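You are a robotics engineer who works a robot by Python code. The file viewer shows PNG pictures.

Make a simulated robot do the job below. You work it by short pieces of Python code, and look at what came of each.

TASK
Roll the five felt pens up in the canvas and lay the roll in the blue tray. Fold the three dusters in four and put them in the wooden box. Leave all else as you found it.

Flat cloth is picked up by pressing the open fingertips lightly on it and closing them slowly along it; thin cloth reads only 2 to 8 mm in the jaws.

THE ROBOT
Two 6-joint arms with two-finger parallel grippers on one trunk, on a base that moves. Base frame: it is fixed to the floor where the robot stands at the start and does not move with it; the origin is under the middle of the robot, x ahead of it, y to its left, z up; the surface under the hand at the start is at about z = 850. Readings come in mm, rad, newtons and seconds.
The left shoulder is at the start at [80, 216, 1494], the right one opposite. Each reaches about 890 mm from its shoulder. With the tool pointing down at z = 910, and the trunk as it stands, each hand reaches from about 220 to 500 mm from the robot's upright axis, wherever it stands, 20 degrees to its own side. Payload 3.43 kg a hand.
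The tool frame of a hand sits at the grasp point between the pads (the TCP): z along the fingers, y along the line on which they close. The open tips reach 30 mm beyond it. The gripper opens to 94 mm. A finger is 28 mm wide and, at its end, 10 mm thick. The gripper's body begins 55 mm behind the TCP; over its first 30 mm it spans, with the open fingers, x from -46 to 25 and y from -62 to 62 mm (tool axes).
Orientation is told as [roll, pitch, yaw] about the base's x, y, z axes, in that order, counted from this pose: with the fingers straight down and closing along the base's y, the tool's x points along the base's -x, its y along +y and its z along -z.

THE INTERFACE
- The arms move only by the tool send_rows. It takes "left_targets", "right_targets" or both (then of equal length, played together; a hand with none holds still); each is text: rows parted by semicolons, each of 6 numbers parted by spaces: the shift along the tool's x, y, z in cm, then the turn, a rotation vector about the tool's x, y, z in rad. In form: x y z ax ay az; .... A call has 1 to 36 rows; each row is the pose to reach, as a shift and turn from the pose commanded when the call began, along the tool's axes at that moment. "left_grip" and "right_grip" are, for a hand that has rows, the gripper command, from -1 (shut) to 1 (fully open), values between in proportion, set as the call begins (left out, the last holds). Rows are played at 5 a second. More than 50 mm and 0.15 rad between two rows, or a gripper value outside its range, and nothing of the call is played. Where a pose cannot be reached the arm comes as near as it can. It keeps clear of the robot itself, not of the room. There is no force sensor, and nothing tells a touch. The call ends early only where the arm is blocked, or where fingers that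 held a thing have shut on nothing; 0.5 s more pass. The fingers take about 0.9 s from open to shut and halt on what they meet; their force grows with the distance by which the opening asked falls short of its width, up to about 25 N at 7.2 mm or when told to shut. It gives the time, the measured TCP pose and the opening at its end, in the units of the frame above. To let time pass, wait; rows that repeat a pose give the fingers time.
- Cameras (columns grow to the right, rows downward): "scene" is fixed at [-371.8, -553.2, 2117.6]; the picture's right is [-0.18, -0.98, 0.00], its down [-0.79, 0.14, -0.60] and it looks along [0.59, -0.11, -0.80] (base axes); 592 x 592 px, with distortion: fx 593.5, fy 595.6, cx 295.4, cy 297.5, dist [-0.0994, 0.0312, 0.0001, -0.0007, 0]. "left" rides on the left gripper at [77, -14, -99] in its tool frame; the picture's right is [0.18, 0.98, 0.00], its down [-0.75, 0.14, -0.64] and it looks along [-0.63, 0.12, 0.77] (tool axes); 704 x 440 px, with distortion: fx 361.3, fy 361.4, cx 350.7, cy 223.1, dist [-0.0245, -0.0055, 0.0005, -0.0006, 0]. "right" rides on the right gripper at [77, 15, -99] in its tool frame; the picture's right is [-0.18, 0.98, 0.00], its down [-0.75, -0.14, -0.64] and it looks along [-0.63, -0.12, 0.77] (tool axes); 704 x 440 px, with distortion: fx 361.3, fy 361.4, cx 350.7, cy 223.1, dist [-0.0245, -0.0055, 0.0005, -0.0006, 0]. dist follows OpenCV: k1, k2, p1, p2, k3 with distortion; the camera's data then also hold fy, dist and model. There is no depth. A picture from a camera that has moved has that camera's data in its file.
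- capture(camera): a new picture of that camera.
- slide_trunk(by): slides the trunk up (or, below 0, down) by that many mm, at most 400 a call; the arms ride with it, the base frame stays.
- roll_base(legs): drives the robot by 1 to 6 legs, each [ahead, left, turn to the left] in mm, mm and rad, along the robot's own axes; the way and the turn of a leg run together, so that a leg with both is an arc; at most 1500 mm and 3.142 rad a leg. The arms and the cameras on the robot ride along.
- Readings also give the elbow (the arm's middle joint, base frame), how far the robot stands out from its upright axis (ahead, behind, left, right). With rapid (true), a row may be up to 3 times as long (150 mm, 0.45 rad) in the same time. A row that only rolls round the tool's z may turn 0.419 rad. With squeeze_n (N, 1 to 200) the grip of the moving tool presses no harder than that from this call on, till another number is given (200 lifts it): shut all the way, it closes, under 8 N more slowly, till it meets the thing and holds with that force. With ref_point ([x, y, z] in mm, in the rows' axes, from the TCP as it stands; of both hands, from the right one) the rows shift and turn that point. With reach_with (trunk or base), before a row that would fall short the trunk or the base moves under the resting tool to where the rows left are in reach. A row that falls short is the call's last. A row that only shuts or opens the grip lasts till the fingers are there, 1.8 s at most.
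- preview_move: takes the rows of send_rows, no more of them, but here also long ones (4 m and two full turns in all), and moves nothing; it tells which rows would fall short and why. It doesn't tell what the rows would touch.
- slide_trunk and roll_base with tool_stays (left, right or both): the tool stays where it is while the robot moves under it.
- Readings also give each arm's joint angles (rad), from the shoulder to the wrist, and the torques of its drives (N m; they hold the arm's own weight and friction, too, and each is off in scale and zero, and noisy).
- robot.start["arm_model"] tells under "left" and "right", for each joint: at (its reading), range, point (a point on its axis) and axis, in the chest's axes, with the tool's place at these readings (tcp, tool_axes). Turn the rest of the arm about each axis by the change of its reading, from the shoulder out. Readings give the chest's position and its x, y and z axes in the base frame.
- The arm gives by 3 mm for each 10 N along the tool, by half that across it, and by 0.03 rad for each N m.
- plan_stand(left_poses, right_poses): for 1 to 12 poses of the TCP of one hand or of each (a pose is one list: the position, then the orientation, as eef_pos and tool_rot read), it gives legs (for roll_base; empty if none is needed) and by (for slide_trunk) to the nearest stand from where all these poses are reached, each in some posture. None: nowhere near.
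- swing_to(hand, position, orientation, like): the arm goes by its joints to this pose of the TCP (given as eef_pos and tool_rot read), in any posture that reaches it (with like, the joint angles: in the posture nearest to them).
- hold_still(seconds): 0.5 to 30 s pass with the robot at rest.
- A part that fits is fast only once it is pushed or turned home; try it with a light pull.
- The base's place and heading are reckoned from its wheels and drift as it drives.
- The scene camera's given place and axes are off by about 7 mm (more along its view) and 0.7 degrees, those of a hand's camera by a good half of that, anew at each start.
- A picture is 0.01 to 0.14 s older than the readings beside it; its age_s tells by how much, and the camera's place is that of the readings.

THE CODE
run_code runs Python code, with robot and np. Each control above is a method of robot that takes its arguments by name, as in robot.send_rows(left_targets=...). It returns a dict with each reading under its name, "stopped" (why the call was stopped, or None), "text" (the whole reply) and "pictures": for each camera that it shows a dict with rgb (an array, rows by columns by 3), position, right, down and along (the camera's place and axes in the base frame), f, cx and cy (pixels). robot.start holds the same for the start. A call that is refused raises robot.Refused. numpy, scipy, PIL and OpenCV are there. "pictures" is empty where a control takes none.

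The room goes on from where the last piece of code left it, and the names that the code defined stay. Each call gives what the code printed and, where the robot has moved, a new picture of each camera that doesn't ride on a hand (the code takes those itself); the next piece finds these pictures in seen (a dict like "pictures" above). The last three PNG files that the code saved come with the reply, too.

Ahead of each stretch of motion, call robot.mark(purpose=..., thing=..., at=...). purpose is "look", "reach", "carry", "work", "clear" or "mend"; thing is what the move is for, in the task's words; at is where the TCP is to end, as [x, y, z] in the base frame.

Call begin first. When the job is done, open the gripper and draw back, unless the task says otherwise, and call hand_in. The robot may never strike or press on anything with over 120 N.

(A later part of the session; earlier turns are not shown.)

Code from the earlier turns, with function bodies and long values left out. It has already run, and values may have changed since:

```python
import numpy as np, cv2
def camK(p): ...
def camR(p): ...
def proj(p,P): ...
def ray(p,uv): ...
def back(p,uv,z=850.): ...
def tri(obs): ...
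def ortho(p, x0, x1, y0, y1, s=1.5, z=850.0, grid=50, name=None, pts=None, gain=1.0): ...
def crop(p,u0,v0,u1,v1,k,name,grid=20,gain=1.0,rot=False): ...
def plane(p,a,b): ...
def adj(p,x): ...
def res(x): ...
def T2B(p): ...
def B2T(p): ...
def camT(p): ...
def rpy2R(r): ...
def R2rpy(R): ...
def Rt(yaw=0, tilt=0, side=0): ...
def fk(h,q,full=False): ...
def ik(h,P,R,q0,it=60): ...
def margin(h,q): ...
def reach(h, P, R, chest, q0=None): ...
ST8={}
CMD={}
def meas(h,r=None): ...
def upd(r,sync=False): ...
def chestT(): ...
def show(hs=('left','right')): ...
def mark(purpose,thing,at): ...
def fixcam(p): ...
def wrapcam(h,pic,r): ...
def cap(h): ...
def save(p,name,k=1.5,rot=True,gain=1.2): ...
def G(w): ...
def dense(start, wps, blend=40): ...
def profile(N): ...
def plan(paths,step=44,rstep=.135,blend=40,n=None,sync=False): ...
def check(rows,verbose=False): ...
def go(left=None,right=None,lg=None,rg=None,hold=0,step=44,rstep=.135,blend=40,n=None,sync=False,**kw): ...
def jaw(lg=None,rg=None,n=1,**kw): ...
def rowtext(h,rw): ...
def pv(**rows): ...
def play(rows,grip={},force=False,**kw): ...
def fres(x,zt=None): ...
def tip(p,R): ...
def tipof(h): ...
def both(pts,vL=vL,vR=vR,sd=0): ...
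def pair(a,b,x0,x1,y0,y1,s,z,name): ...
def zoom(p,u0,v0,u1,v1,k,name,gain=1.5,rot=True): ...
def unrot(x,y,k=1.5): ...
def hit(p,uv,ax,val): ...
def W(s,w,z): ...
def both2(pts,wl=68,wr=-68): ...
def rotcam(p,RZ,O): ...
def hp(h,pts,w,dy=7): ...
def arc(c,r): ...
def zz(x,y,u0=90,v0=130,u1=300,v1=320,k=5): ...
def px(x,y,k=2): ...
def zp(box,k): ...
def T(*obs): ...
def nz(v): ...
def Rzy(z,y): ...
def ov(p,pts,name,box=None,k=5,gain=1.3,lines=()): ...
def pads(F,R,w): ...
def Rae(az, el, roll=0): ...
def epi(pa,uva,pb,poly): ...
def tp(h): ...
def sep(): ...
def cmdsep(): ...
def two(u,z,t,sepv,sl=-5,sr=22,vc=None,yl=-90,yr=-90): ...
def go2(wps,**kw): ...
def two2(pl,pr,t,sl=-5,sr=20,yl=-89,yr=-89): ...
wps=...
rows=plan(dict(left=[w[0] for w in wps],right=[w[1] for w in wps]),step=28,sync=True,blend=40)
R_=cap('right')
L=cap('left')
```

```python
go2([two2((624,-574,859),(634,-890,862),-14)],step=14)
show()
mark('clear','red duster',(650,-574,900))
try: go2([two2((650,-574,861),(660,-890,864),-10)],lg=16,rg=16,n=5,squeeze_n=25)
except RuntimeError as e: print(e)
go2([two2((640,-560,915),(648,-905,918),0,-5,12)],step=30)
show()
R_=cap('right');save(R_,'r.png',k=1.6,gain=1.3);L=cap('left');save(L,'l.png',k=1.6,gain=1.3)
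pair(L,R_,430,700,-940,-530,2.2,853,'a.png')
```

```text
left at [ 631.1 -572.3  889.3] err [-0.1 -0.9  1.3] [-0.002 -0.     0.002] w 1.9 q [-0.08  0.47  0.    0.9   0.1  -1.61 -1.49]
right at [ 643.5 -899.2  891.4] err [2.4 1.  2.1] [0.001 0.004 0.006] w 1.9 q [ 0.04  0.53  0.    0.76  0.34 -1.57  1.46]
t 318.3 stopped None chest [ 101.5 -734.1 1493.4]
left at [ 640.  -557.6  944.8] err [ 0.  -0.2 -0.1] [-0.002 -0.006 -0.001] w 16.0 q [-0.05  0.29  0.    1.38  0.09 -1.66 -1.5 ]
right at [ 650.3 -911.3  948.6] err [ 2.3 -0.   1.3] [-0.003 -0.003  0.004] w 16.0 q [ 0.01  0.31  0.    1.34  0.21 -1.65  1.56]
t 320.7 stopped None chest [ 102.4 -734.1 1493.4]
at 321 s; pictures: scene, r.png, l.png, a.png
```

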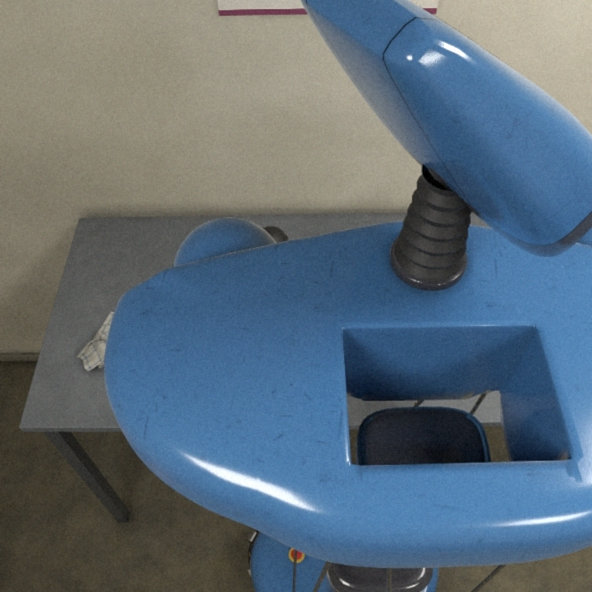

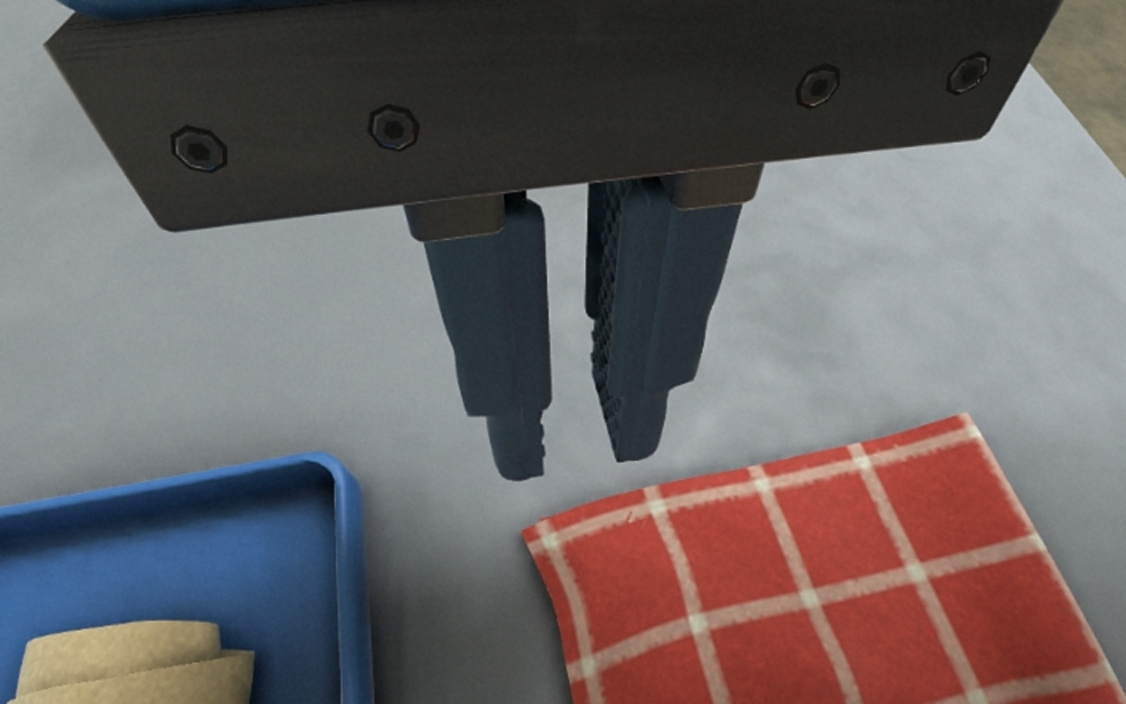

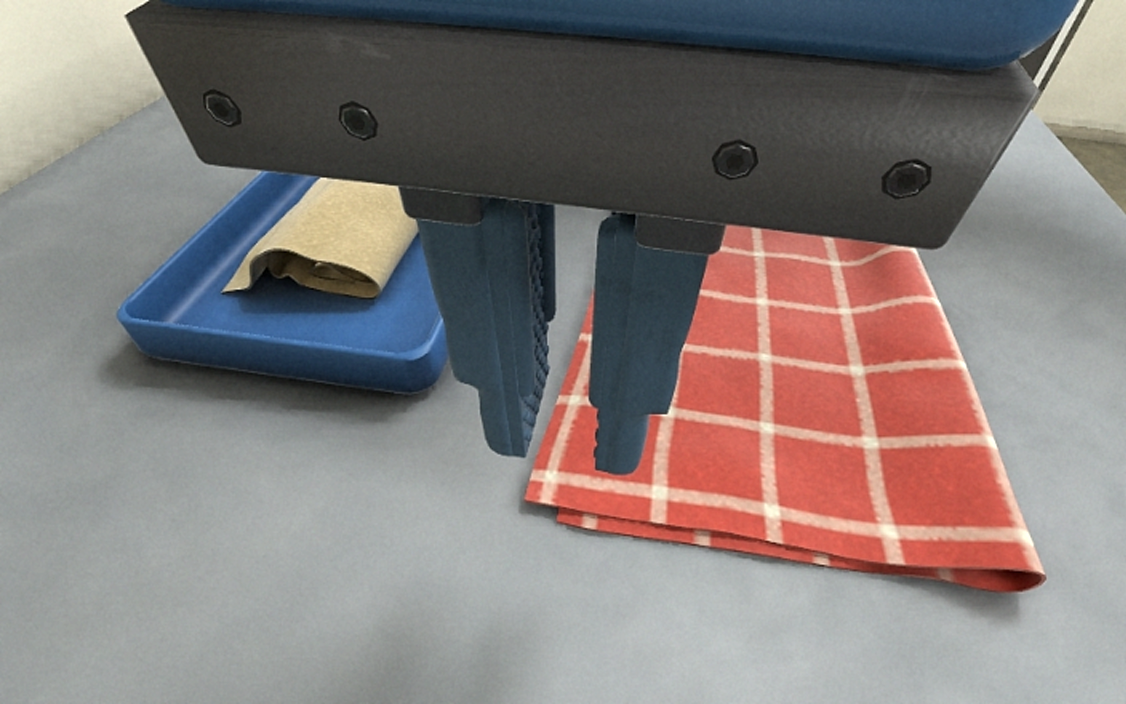

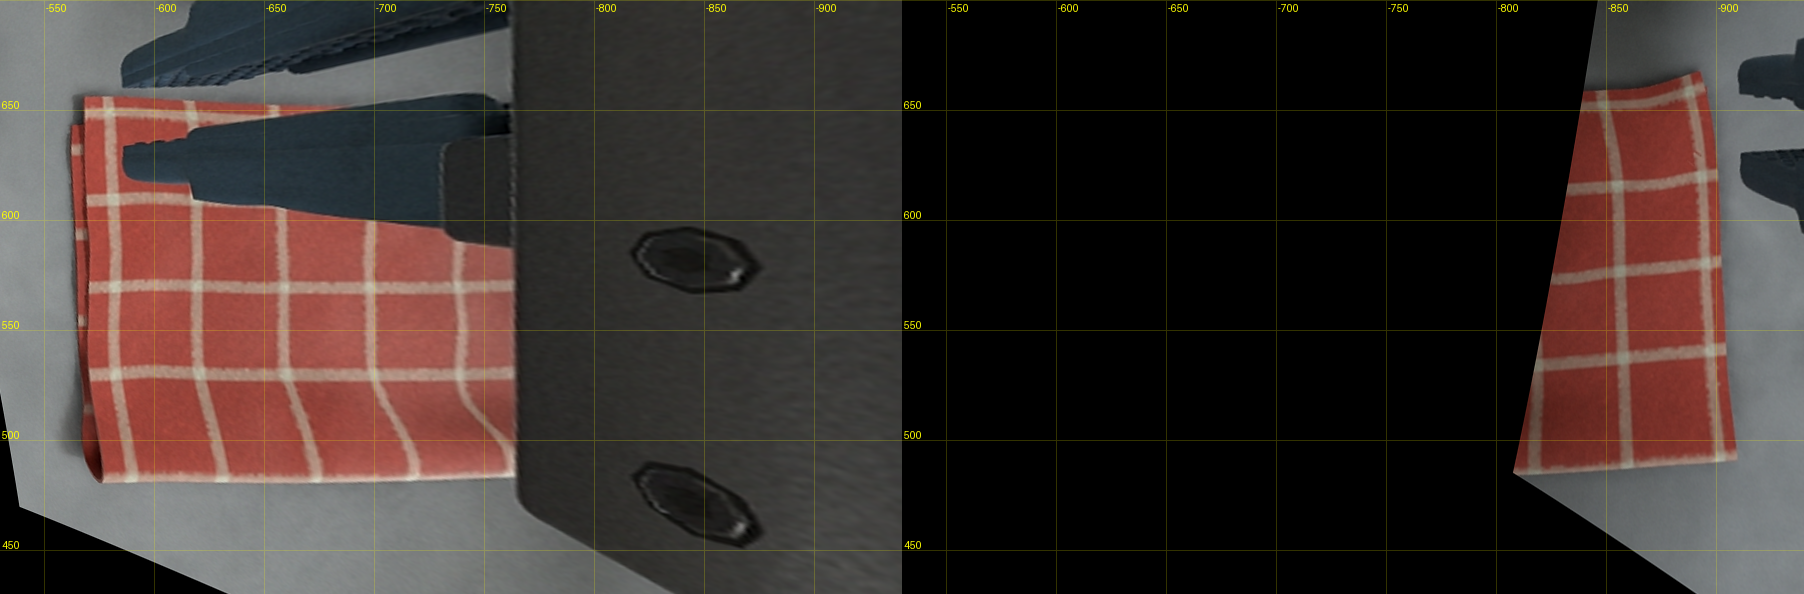

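```python
CMD['right']=meas('right')
pm=np.array([567,-734.5,881.0]);RM=Rt(1)
mark('reach','red duster',pm)
paths=dict(right=[((590,-780,945),Rt(-25)),(pm+[0,0,25],RM)],left=[((690,-560,960),Rt(-108,0,-18))])
rows=plan(paths,step=36,rstep=.14);print(check(rows,True),pv(**rows))
play(rows,{'right':44,'left':60})
R_=cap('right');ortho(R_,480,700,-850,-620,s=3.5,z=853,grid=20,name='a.png',gain=1.3,pts=[pm+[x,y,0] for x in(-14,14) for y in(-22,22)])
L=cap('left');save(L,'l.png',k=1.6,gain=1.3);show()
```

```text
right 13 rows; margin 0.32 jump 0.1 end [-0.51  0.24  0.    1.32 -0.   -1.56  0.49]
left 13 rows; margin 0.35 jump 0.04 end [ 0.04  0.45  0.    1.15  0.31 -1.61 -1.92]
True every row is in reach
left at [ 689.6 -559.4  960.2] err [-0.4  0.6  0.2] [-0.004 -0.001 -0.   ] w 60.0 q [ 0.04  0.45  0.    1.15  0.32 -1.61 -1.92]
right at [ 566.5 -734.5  906.4] err [-0.5  0.   0.4] [-0.     0.005  0.002] w 43.9 q [-0.5   0.24  0.    1.32  0.   -1.57  0.49]
t 323.7 stopped None chest [ 101.7 -733.9 1493.4]
at 324 s; pictures: scene, a.png, l.png
```

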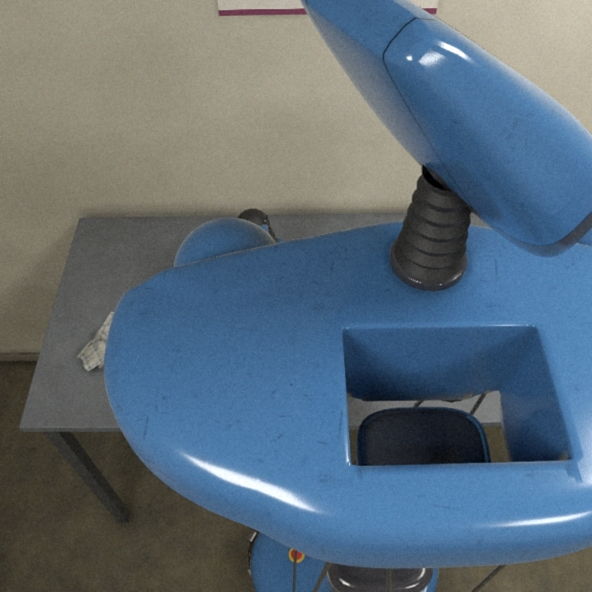

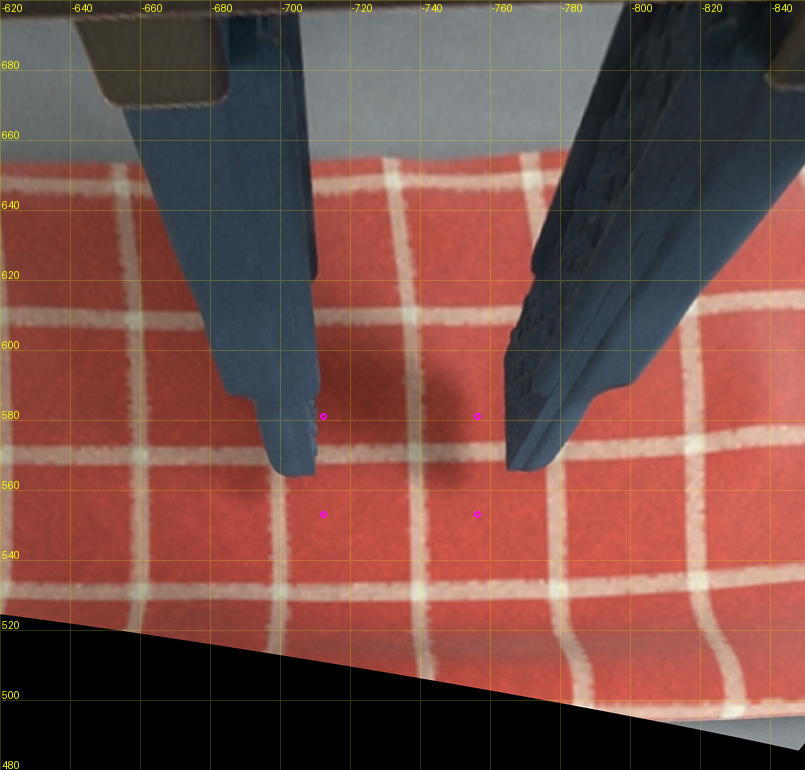

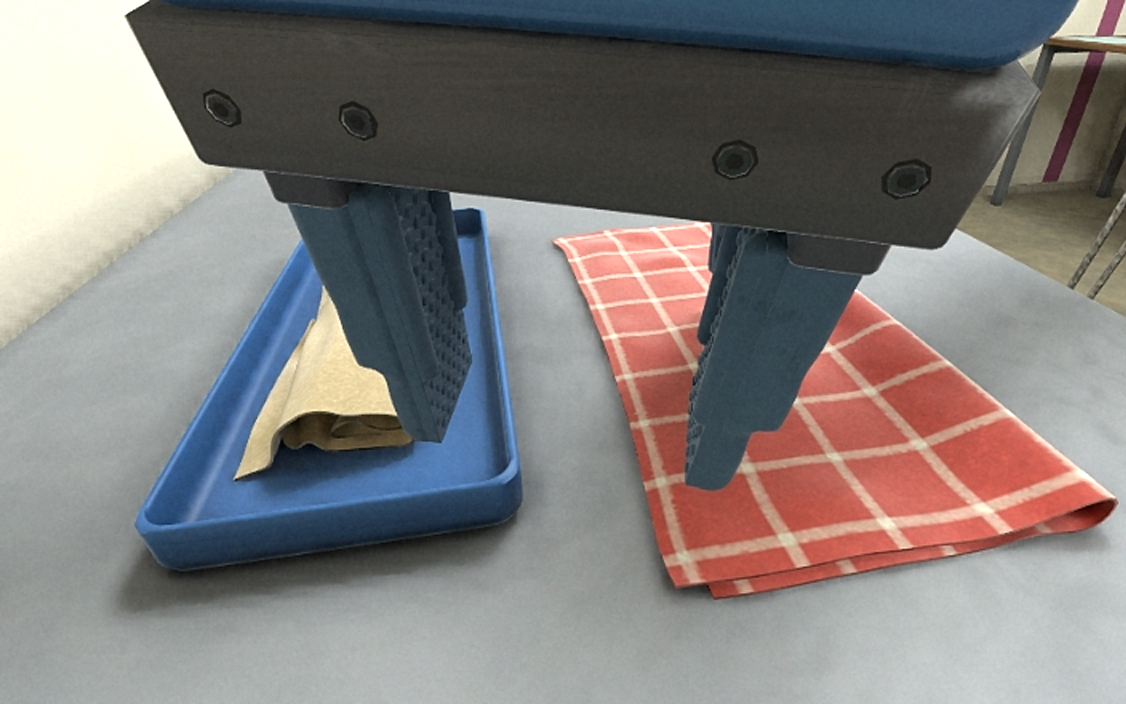

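```python
go(right=[(pm+[0,0,0],RM)],step=14)
show(['right'])
jaw(rg=0,squeeze_n=7)
show(['right'])
R_=cap('right');save(R_,'r.png',k=1.6,gain=1.3);L=cap('left');save(L,'l.png',k=1.6,gain=1.3)
```

```text
right at [ 566.7 -734.2  882.7] err [-0.3  0.3  1.7] [-0.     0.003 -0.001] w 43.9 q [-0.5   0.26  0.    1.23  0.   -1.48  0.49]
t 324.6 stopped None chest [ 101.2 -734.1 1493.5]
right at [ 567.  -734.   882.7] err [0.  0.5 1.7] [ 0.002  0.007 -0.001] w 2.5 q [-0.5   0.26  0.    1.22  0.   -1.49  0.49]
t 328.7 stopped None chest [ 101.3 -734.1 1493.4]
at 329 s; pictures: scene, r.png, l.png
```

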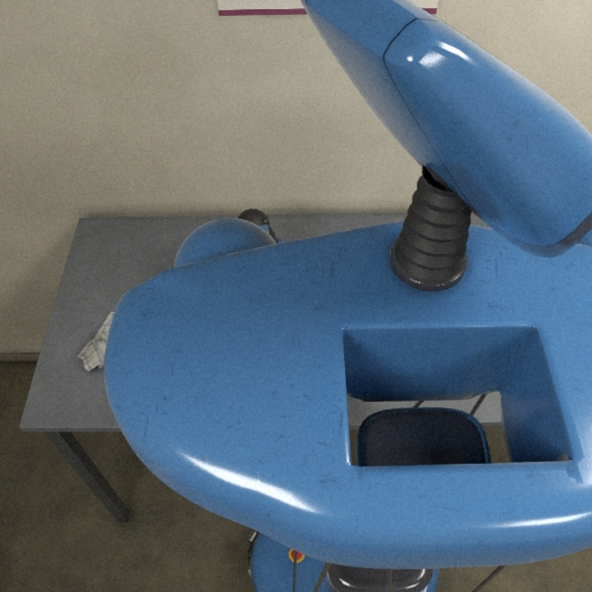

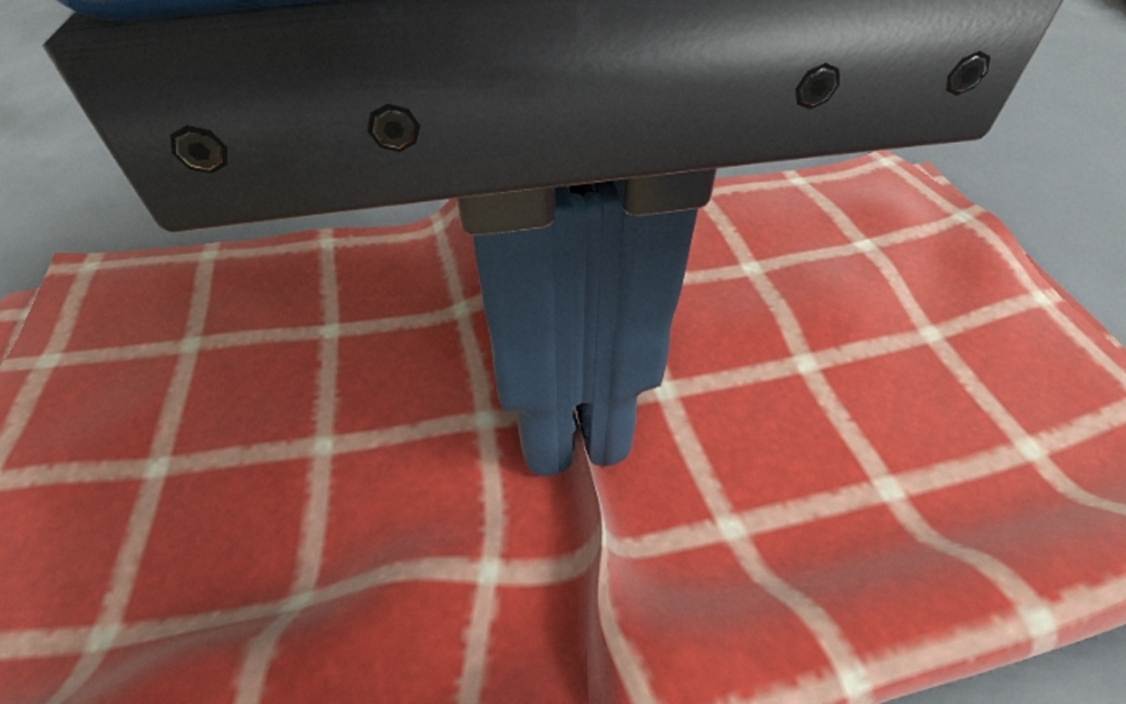

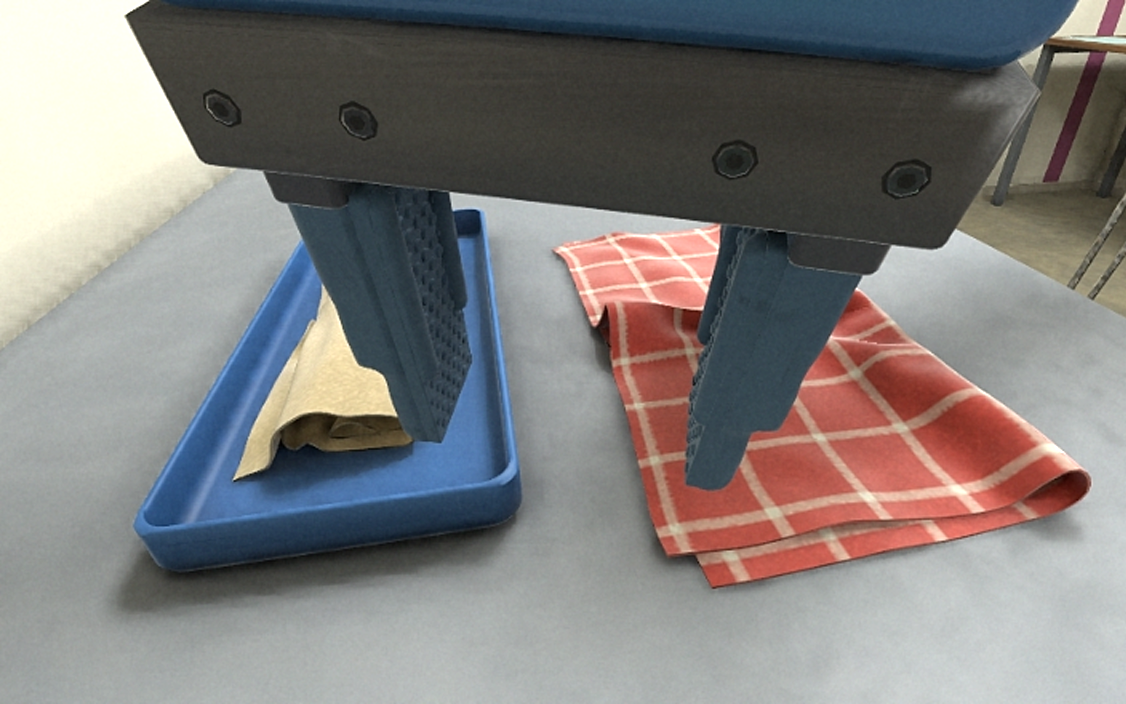

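```python
mark('mend','red duster',pm)
jaw(rg=45,squeeze_n=25,n=2)
show(['right'])
R_=cap('right');save(R_,'r.png',k=1.6,gain=1.3);L=cap('left');save(L,'l.png',k=1.6,gain=1.3)
ortho(L,460,690,-700,-530,s=4,z=852,grid=10,name='a.png',gain=1.2)
```

```text
right at [ 567.1 -733.9  882.7] err [0.1 0.6 1.7] [ 0.003  0.005 -0.   ] w 44.3 q [-0.5   0.26  0.    1.23  0.   -1.48  0.49]
t 329.7 stopped None chest [ 101.4 -733.7 1493.4]
at 330 s; pictures: scene, r.png, l.png, a.png
```

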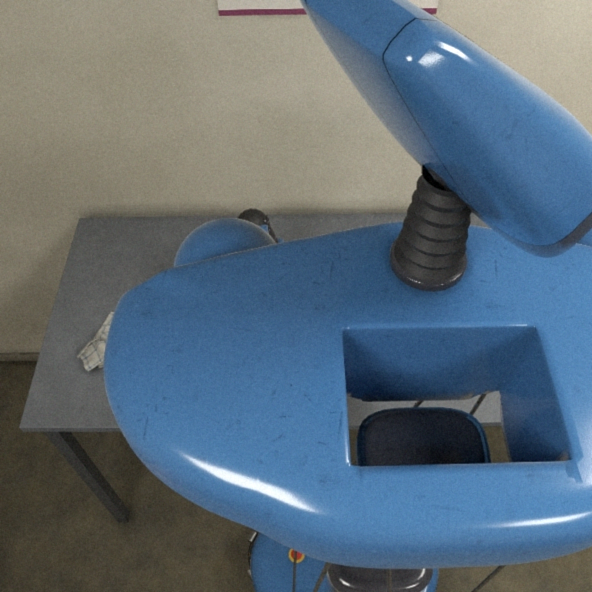

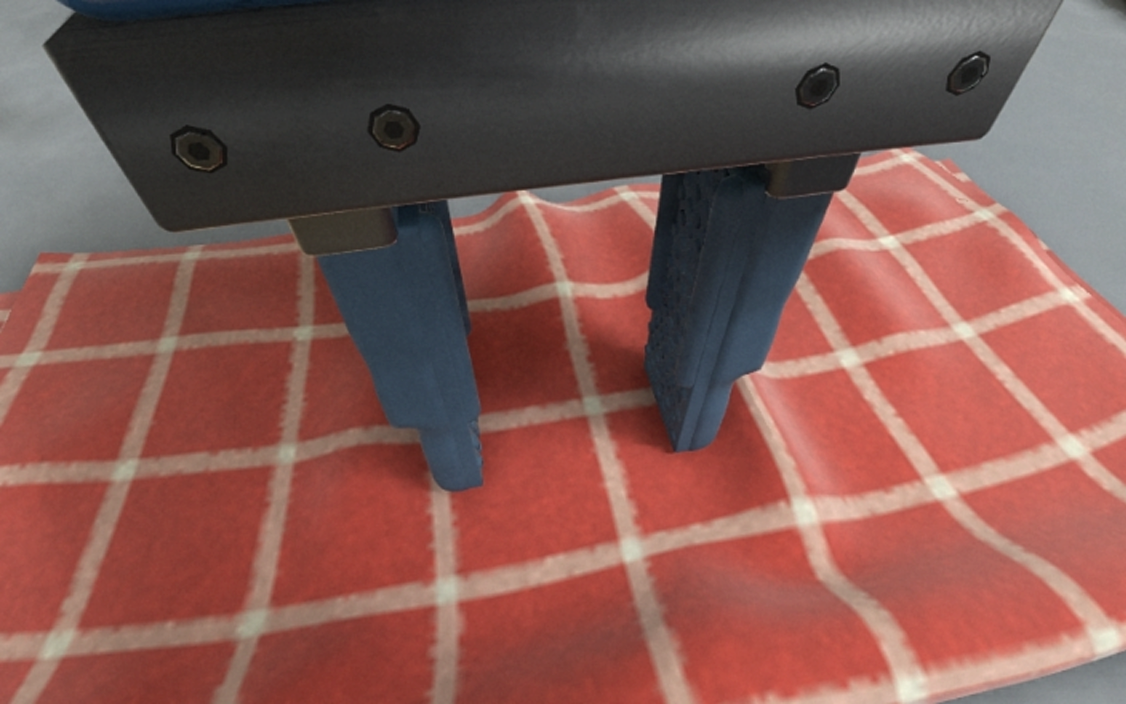

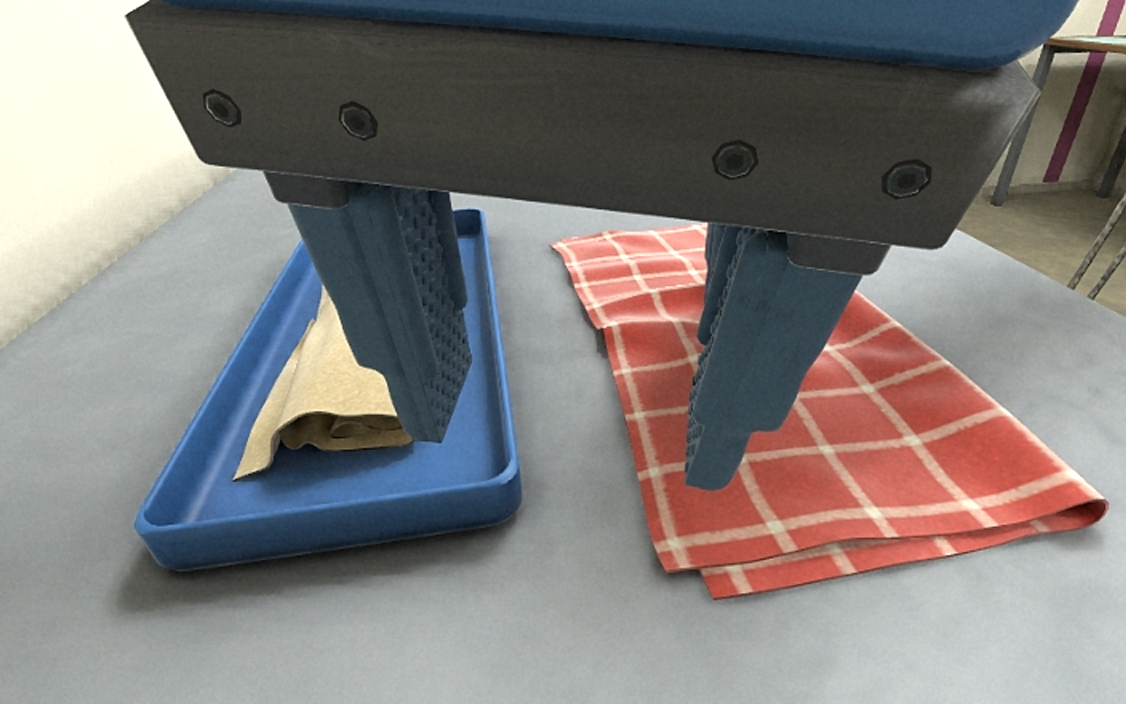

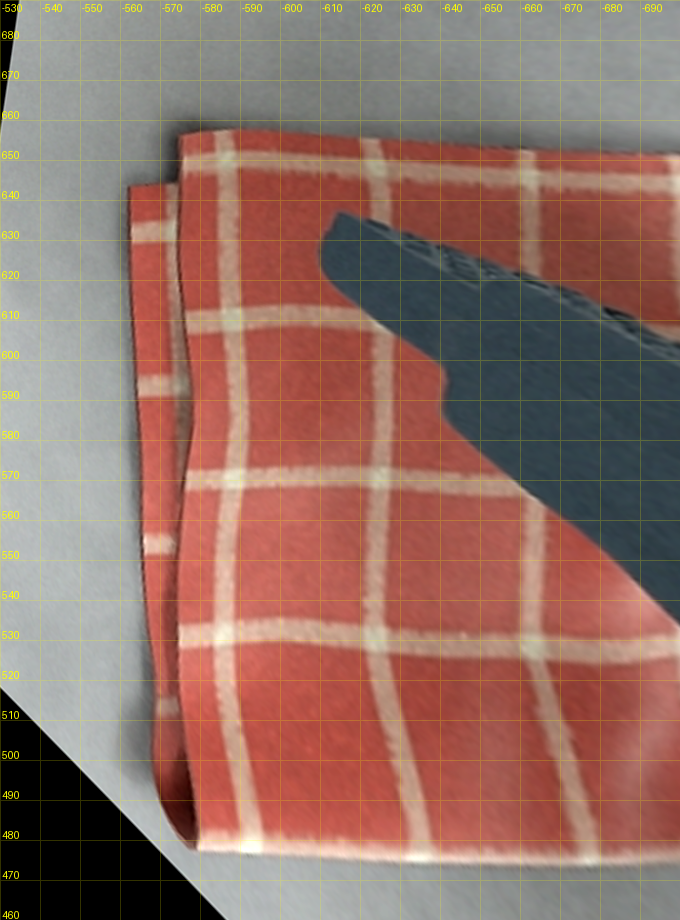

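```python
def skeleton(h,P,R,q0=None):
    ch=chestT()[0];q,e=ik(h,P-ch,R,q0 if q0 is not None else ST8[h+'_joint angles'],200)
    p,r,pts,axs=fk(h,q,True)
    return q,e,pts[3]+ch,pts[5]+ch,P-55*R[:,2]
def segd(a,b,c,d):
    t=np.linspace(0,1,30)[:,None];A=a+(b-a)*t;B=c+(d-c)*t
    return np.linalg.norm(A[:,None]-B[None],axis=2).min()
def clr(l,r):
    a=skeleton('left',*l);b=skeleton('right',*r)
    return dict(el=round(a[1],1),er=round(b[1],1),ml=round(margin('left',a[0]),2),mr=round(margin('right',b[0]),2),ff=round(segd(a[2],a[3],b[2],b[3])),fh=round(segd(a[2],a[3],b[3],b[4])),hf=round(segd(a[3],a[4],b[2],b[3])),hh=round(segd(a[3],a[4],b[3],b[4])),q7=(a[0][6].round(2),b[0][6].round(2)))
s=skeleton('right',*CMD['right']);print(s)
for sl in (0,-15,-30):
  for nm,v,z in(('start',-588,852),('mid',-735,960),('end',-865,860)):
    l=tip((632,v,z),Rt(-165,0,sl));r=tip((495,v,z),Rt(0,0,0))
    print(sl,nm,clr(l,r))
```

```text
(array([-5.08039710e-01,  2.59904646e-01,  0.00000000e+00,  1.21600512e+00,
        2.58258332e-04, -1.47589330e+00,  4.90532539e-01]), 0.015313715892417576, array([ 293.83571088, -886.57522966, 1152.8827727 ]), array([ 566.97517268, -734.44825607, 1086.0106945 ]), array([ 567. , -734.5,  936. ]))
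0 start {'el': 0.0, 'er': 0.0, 'ml': 0.28, 'mr': 0.59, 'ff': 37, 'fh': 37, 'hf': 137, 'hh': 137, 'q7': (np.float64(-2.73), np.float64(0.86))}
0 mid {'el': 0.0, 'er': 0.0, 'ml': 0.27, 'mr': 0.13, 'ff': 60, 'fh': 59, 'hf': 137, 'hh': 137, 'q7': (np.float64(-2.43), np.float64(0.6))}
0 end {'el': 12.9, 'er': 0.0, 'ml': 0.3, 'mr': 0.43, 'ff': 101, 'fh': 101, 'hf': 129, 'hh': 129, 'q7': (np.float64(-2.22), np.float64(0.26))}
-15 start {'el': 0.0, 'er': 0.0, 'ml': 0.11, 'mr': 0.59, 'ff': 69, 'fh': 69, 'hf': 150, 'hh': 139, 'q7': (np.float64(-2.89), np.float64(0.86))}
-15 mid {'el': 0.0, 'er': 0.0, 'ml': 0.34, 'mr': 0.13, 'ff': 103, 'fh': 102, 'hf': 150, 'hh': 139, 'q7': (np.float64(-2.51), np.float64(0.6))}
-15 end {'el': 0.0, 'er': 0.0, 'ml': 0.57, 'mr': 0.43, 'ff': 128, 'fh': 128, 'hf': 150, 'hh': 139, 'q7': (np.float64(-2.41), np.float64(0.26))}
-30 start {'el': 16.2, 'er': 0.0, 'ml': 0.0, 'mr': 0.59, 'ff': 104, 'fh': 104, 'hf': 180, 'hh': 144, 'q7': (np.float64(-3.0), np.float64(0.86))}
-30 mid {'el': 0.0, 'er': 0.0, 'ml': 0.38, 'mr': 0.13, 'ff': 148, 'fh': 144, 'hf': 180, 'hh': 144, 'q7': (np.float64(-2.63), np.float64(0.6))}
-30 end {'el': 0.0, 'er': 0.0, 'ml': 0.37, 'mr': 0.43, 'ff': 167, 'fh': 167, 'hf': 180, 'hh': 144, 'q7': (np.float64(-2.64), np.float64(0.26))}
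at 330 s; pictures: none, as the robot has not moved
```

```python
pr=np.array([495,-592,881.0]);RM=Rt(2,0,-1)
lw=((665,-470,975),Rt(-150,0,-18))
print(clr(lw,(pr,RM)))
mark('reach','red duster',pr)
paths=dict(right=[(pm+[0,0,28],RM),(pr+[0,0,28],RM)],left=[((680,-500,975),Rt(-125,0,-20)),lw])
rows=plan(paths,step=36,rstep=.14,blend=20);print(check(rows,True),pv(**rows))
print([clr(a,b)['ff'] for a,b in zip(rows['left'],rows['right'])])
```

```text
{'el': 0.0, 'er': 0.0, 'ml': 0.2, 'mr': 0.58, 'ff': 164, 'fh': 164, 'hf': 225, 'hh': 218, 'q7': (np.float64(-2.8), np.float64(0.82))}
right 7 rows; margin 0.43 jump 0.07 end [-0.85  0.36  0.    1.16 -0.01 -1.53  0.82]
left 7 rows; margin 0.2 jump 0.17 end [ 0.22  0.41  0.    1.26  0.31 -1.73 -2.8 ]
True every row is in reach
[249, 242, 227, 204, 180, 161, 151]
at 330 s; pictures: scene
```

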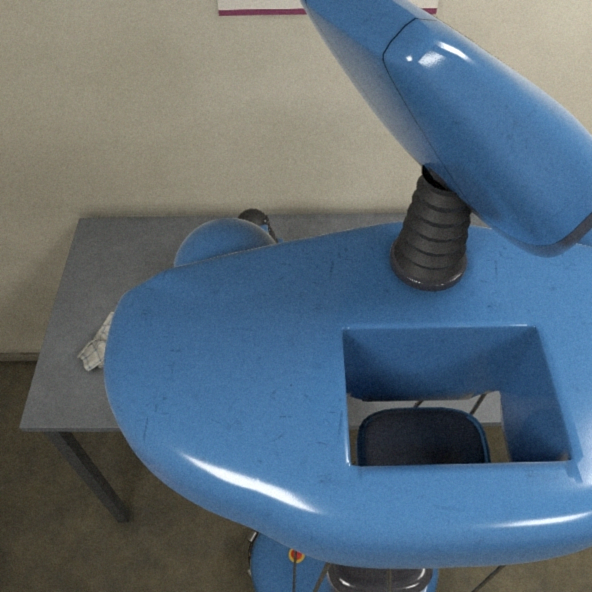

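```python
play(rows,{'right':44,'left':46});show()
R_=cap('right');L=cap('left')
ortho(R_,440,680,-680,-520,s=4,z=853,grid=10,name='a.png',gain=1.3,pts=[pr+[x,y,0] for x in(-14,14) for y in(-22,22)])
save(L,'l.png',k=1.6,gain=1.3)
```

```text
left at [ 665.4 -470.   975.1] err [ 0.4 -0.   0.1] [-0.002  0.004  0.   ] w 46.0 q [ 0.22  0.41  0.    1.26  0.31 -1.74 -2.8 ]
right at [ 494.  -591.8  909.8] err [-1.   0.2  0.8] [0.    0.004 0.002] w 44.8 q [-0.85  0.36  0.    1.16 -0.01 -1.54  0.82]
t 331.6 stopped None chest [ 101.8 -733.9 1493.4]
at 332 s; pictures: scene, a.png, l.png
```

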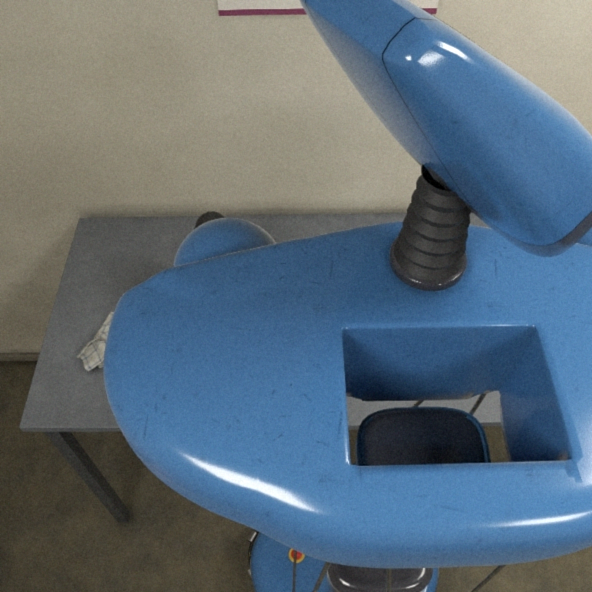

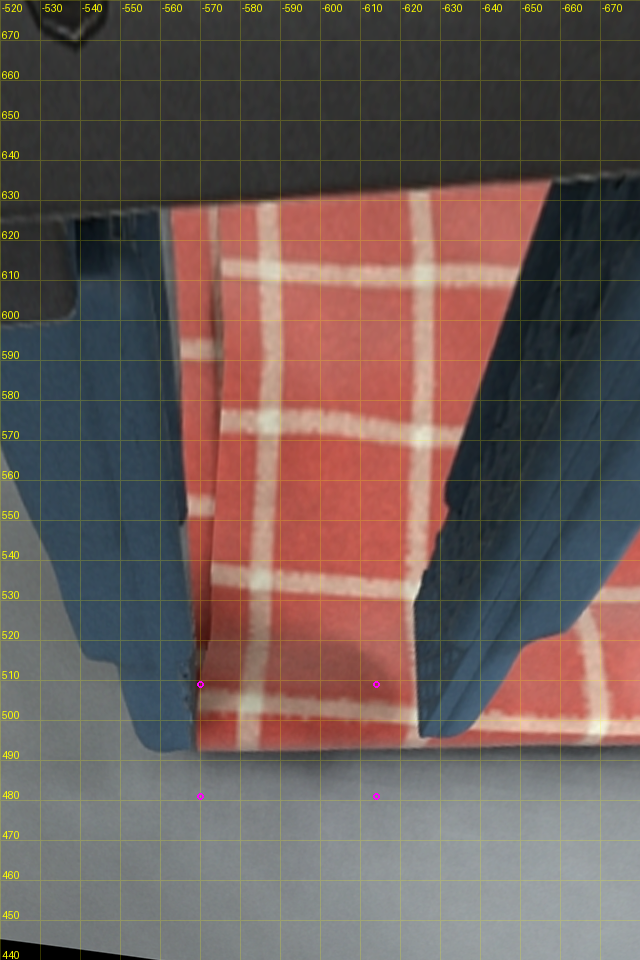

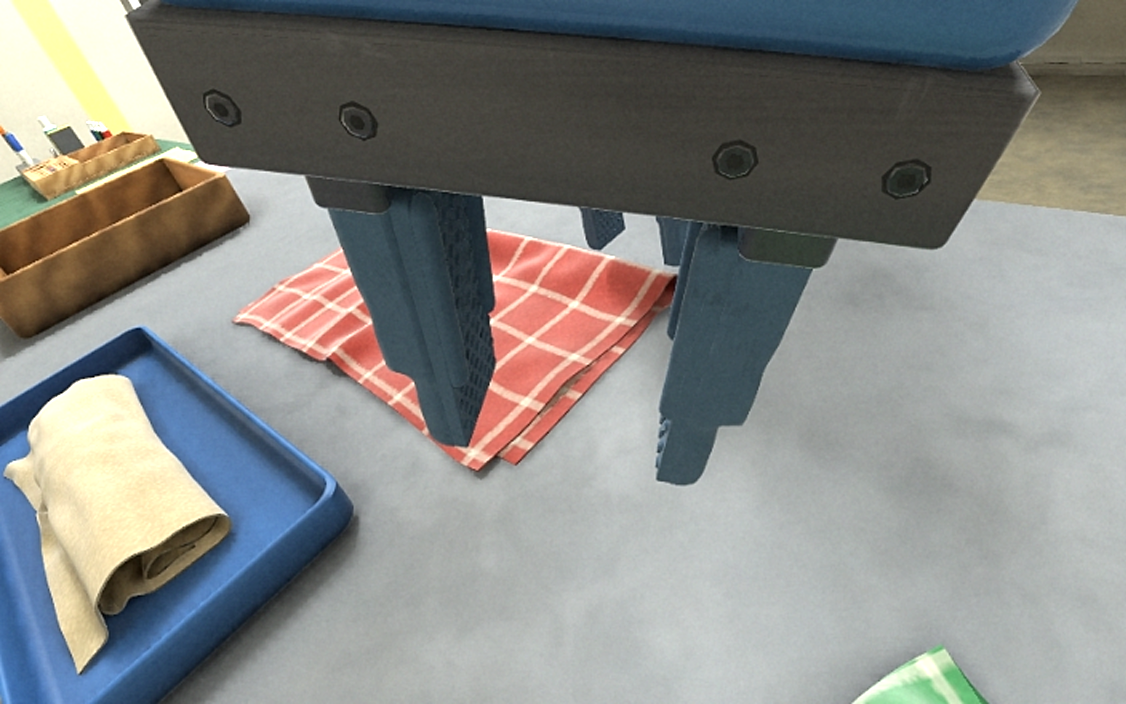

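```python
pr=np.array([498,-593.5,880.6])
go(right=[(pr,RM)],step=14)
show(['right'])
R_=cap('right');zoom(R_,200,40,500,300,3.5,'a.png',gain=1.3)
jaw(rg=0,squeeze_n=7)
show(['right'])
R_=cap('right');zoom(R_,200,40,500,300,3.5,'b.png',gain=1.3);L=cap('left');zoom(L,230,130,570,330,3.5,'l.png',gain=1.1)
```

```text
right at [ 497.9 -592.6  882. ] err [-0.1  0.9  1.4] [-0.004  0.006  0.002] w 42.0 q [-0.85  0.39  0.    1.03 -0.01 -1.44  0.82]
t 332.9 stopped None chest [ 102.6 -733.9 1493.3]
right at [ 497.7 -593.2  882.7] err [-0.3  0.3  2.1] [-0.002  0.002  0.   ] w 12.3 q [-0.85  0.38  0.    1.04 -0.01 -1.44  0.82]
t 335.7 stopped None chest [ 101.6 -734.1 1493.4]
at 336 s; pictures: scene, a.png, b.png, l.png
```

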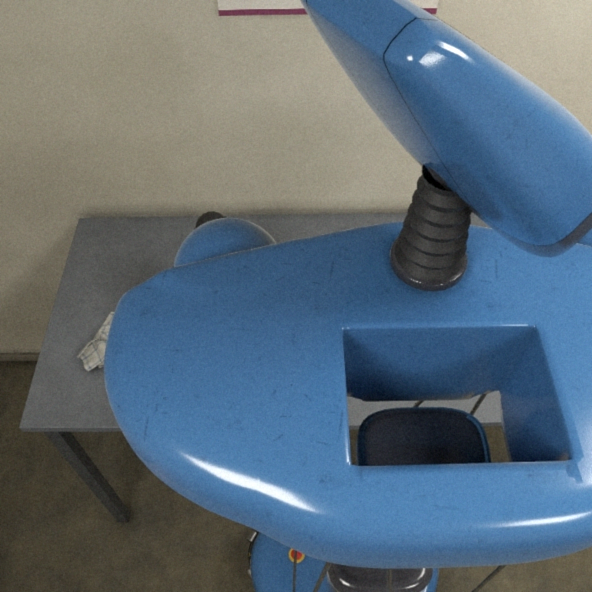

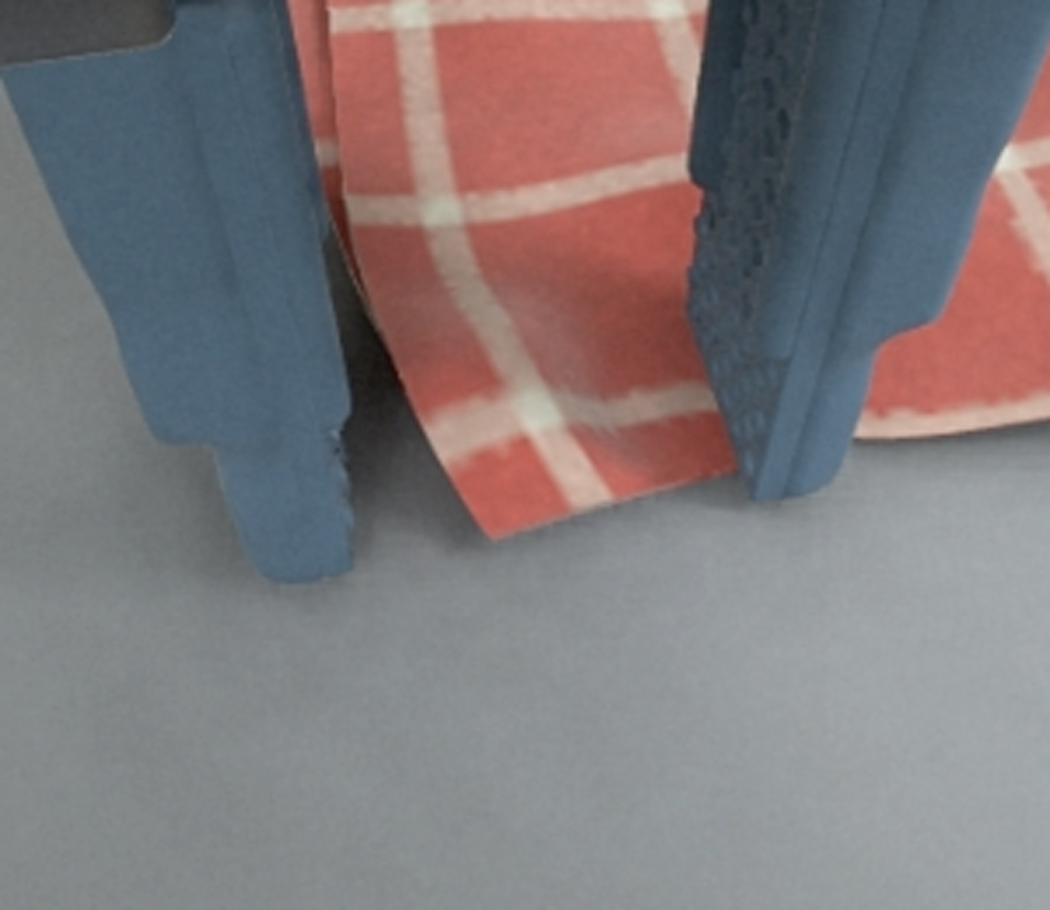

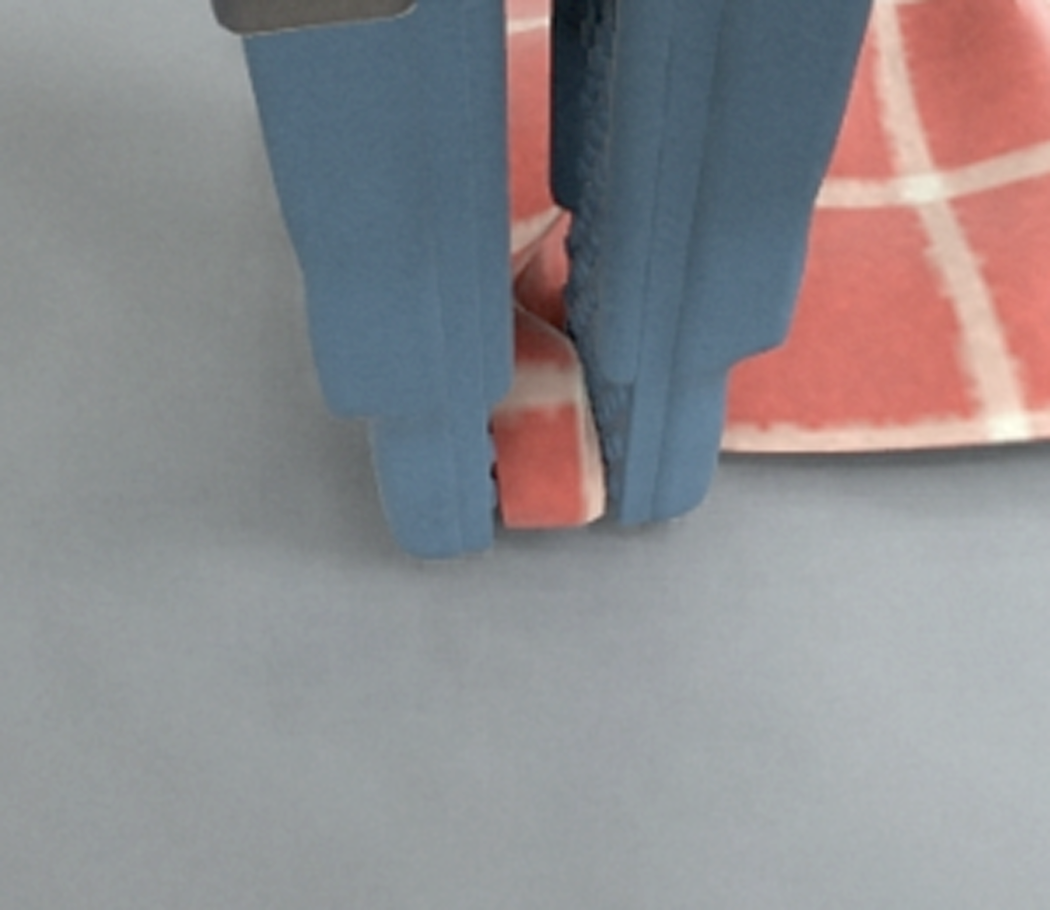

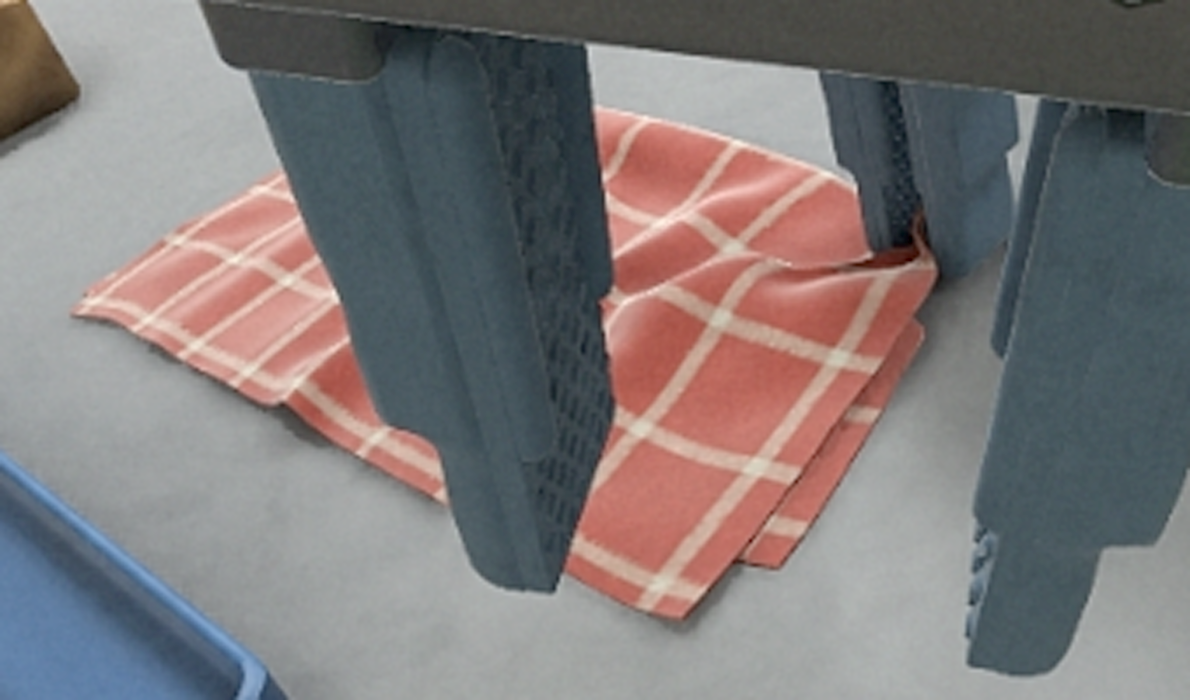

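```python
RRl=Rt(2,8,30);RLp=Rt(-174,0,-2)
r_=tip((497,-592,860),RRl);pl=np.array([628,-586,880.3])
print(clr((pl,RLp),r_),clr((pl+[0,0,28],RLp),r_))
go(right=[(pr+[0,0,4],RM)],rg=0,n=2,squeeze_n=22)
show(['right'])
mark('reach','red duster',pl)
paths=dict(right=[r_],left=[(pl+[0,0,30],RLp)])
rows=plan(paths,step=30,rstep=.12);print(check(rows,True),pv(**rows))
print([clr(a,b)['ff'] for a,b in zip(rows['left'],rows['right'])])
play(rows);show()
R_=cap('right');L=cap('left')
ortho(L,480,690,-680,-520,s=4,z=853,grid=10,name='a.png',gain=1.3,pts=[pl+[x,y,0] for x in(-14,14) for y in(-23,23)])
save(R_,'r.png',k=1.6,gain=1.3)
```

```text
{'el': 0.0, 'er': 0.0, 'ml': 0.1, 'mr': 0.98, 'ff': 161, 'fh': 157, 'hf': 207, 'hh': 151, 'q7': (np.float64(-2.91), np.float64(0.55))} {'el': 0.0, 'er': 0.0, 'ml': 0.1, 'mr': 0.98, 'ff': 166, 'fh': 165, 'hf': 207, 'hh': 154, 'q7': (np.float64(-2.9), np.float64(0.55))}
right at [ 497.8 -593.3  885. ] err [-0.2  0.2  0.4] [-0.002  0.002 -0.002] w 10.3 q [-0.85  0.38  0.    1.05 -0.01 -1.45  0.82]
t 336.3 stopped None chest [ 101.9 -733.8 1493.3]
right 6 rows; margin 0.6 jump 0.1 end [-0.7   0.06  0.    1.39  0.35 -1.03  0.55]
left 6 rows; margin 0.1 jump 0.08 end [-0.14  0.28  0.    1.29  0.03 -1.56 -2.9 ]
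True every row is in reach
[164, 164, 166, 167, 167, 167]
left at [ 627.6 -585.7  910.6] err [-0.4  0.3  0.3] [-0.003  0.001  0.002] w 46.0 q [-0.14  0.28  0.    1.29  0.04 -1.56 -2.9 ]
right at [ 493.4 -607.2  887.2] err [ 0.4 -0.3  1.5] [-0.001  0.003  0.   ] w 10.1 q [-0.7   0.06  0.    1.4   0.35 -1.03  0.55]
t 338.0 stopped None chest [ 101.6 -734.  1493.4]
at 338 s; pictures: scene, a.png, r.png
```

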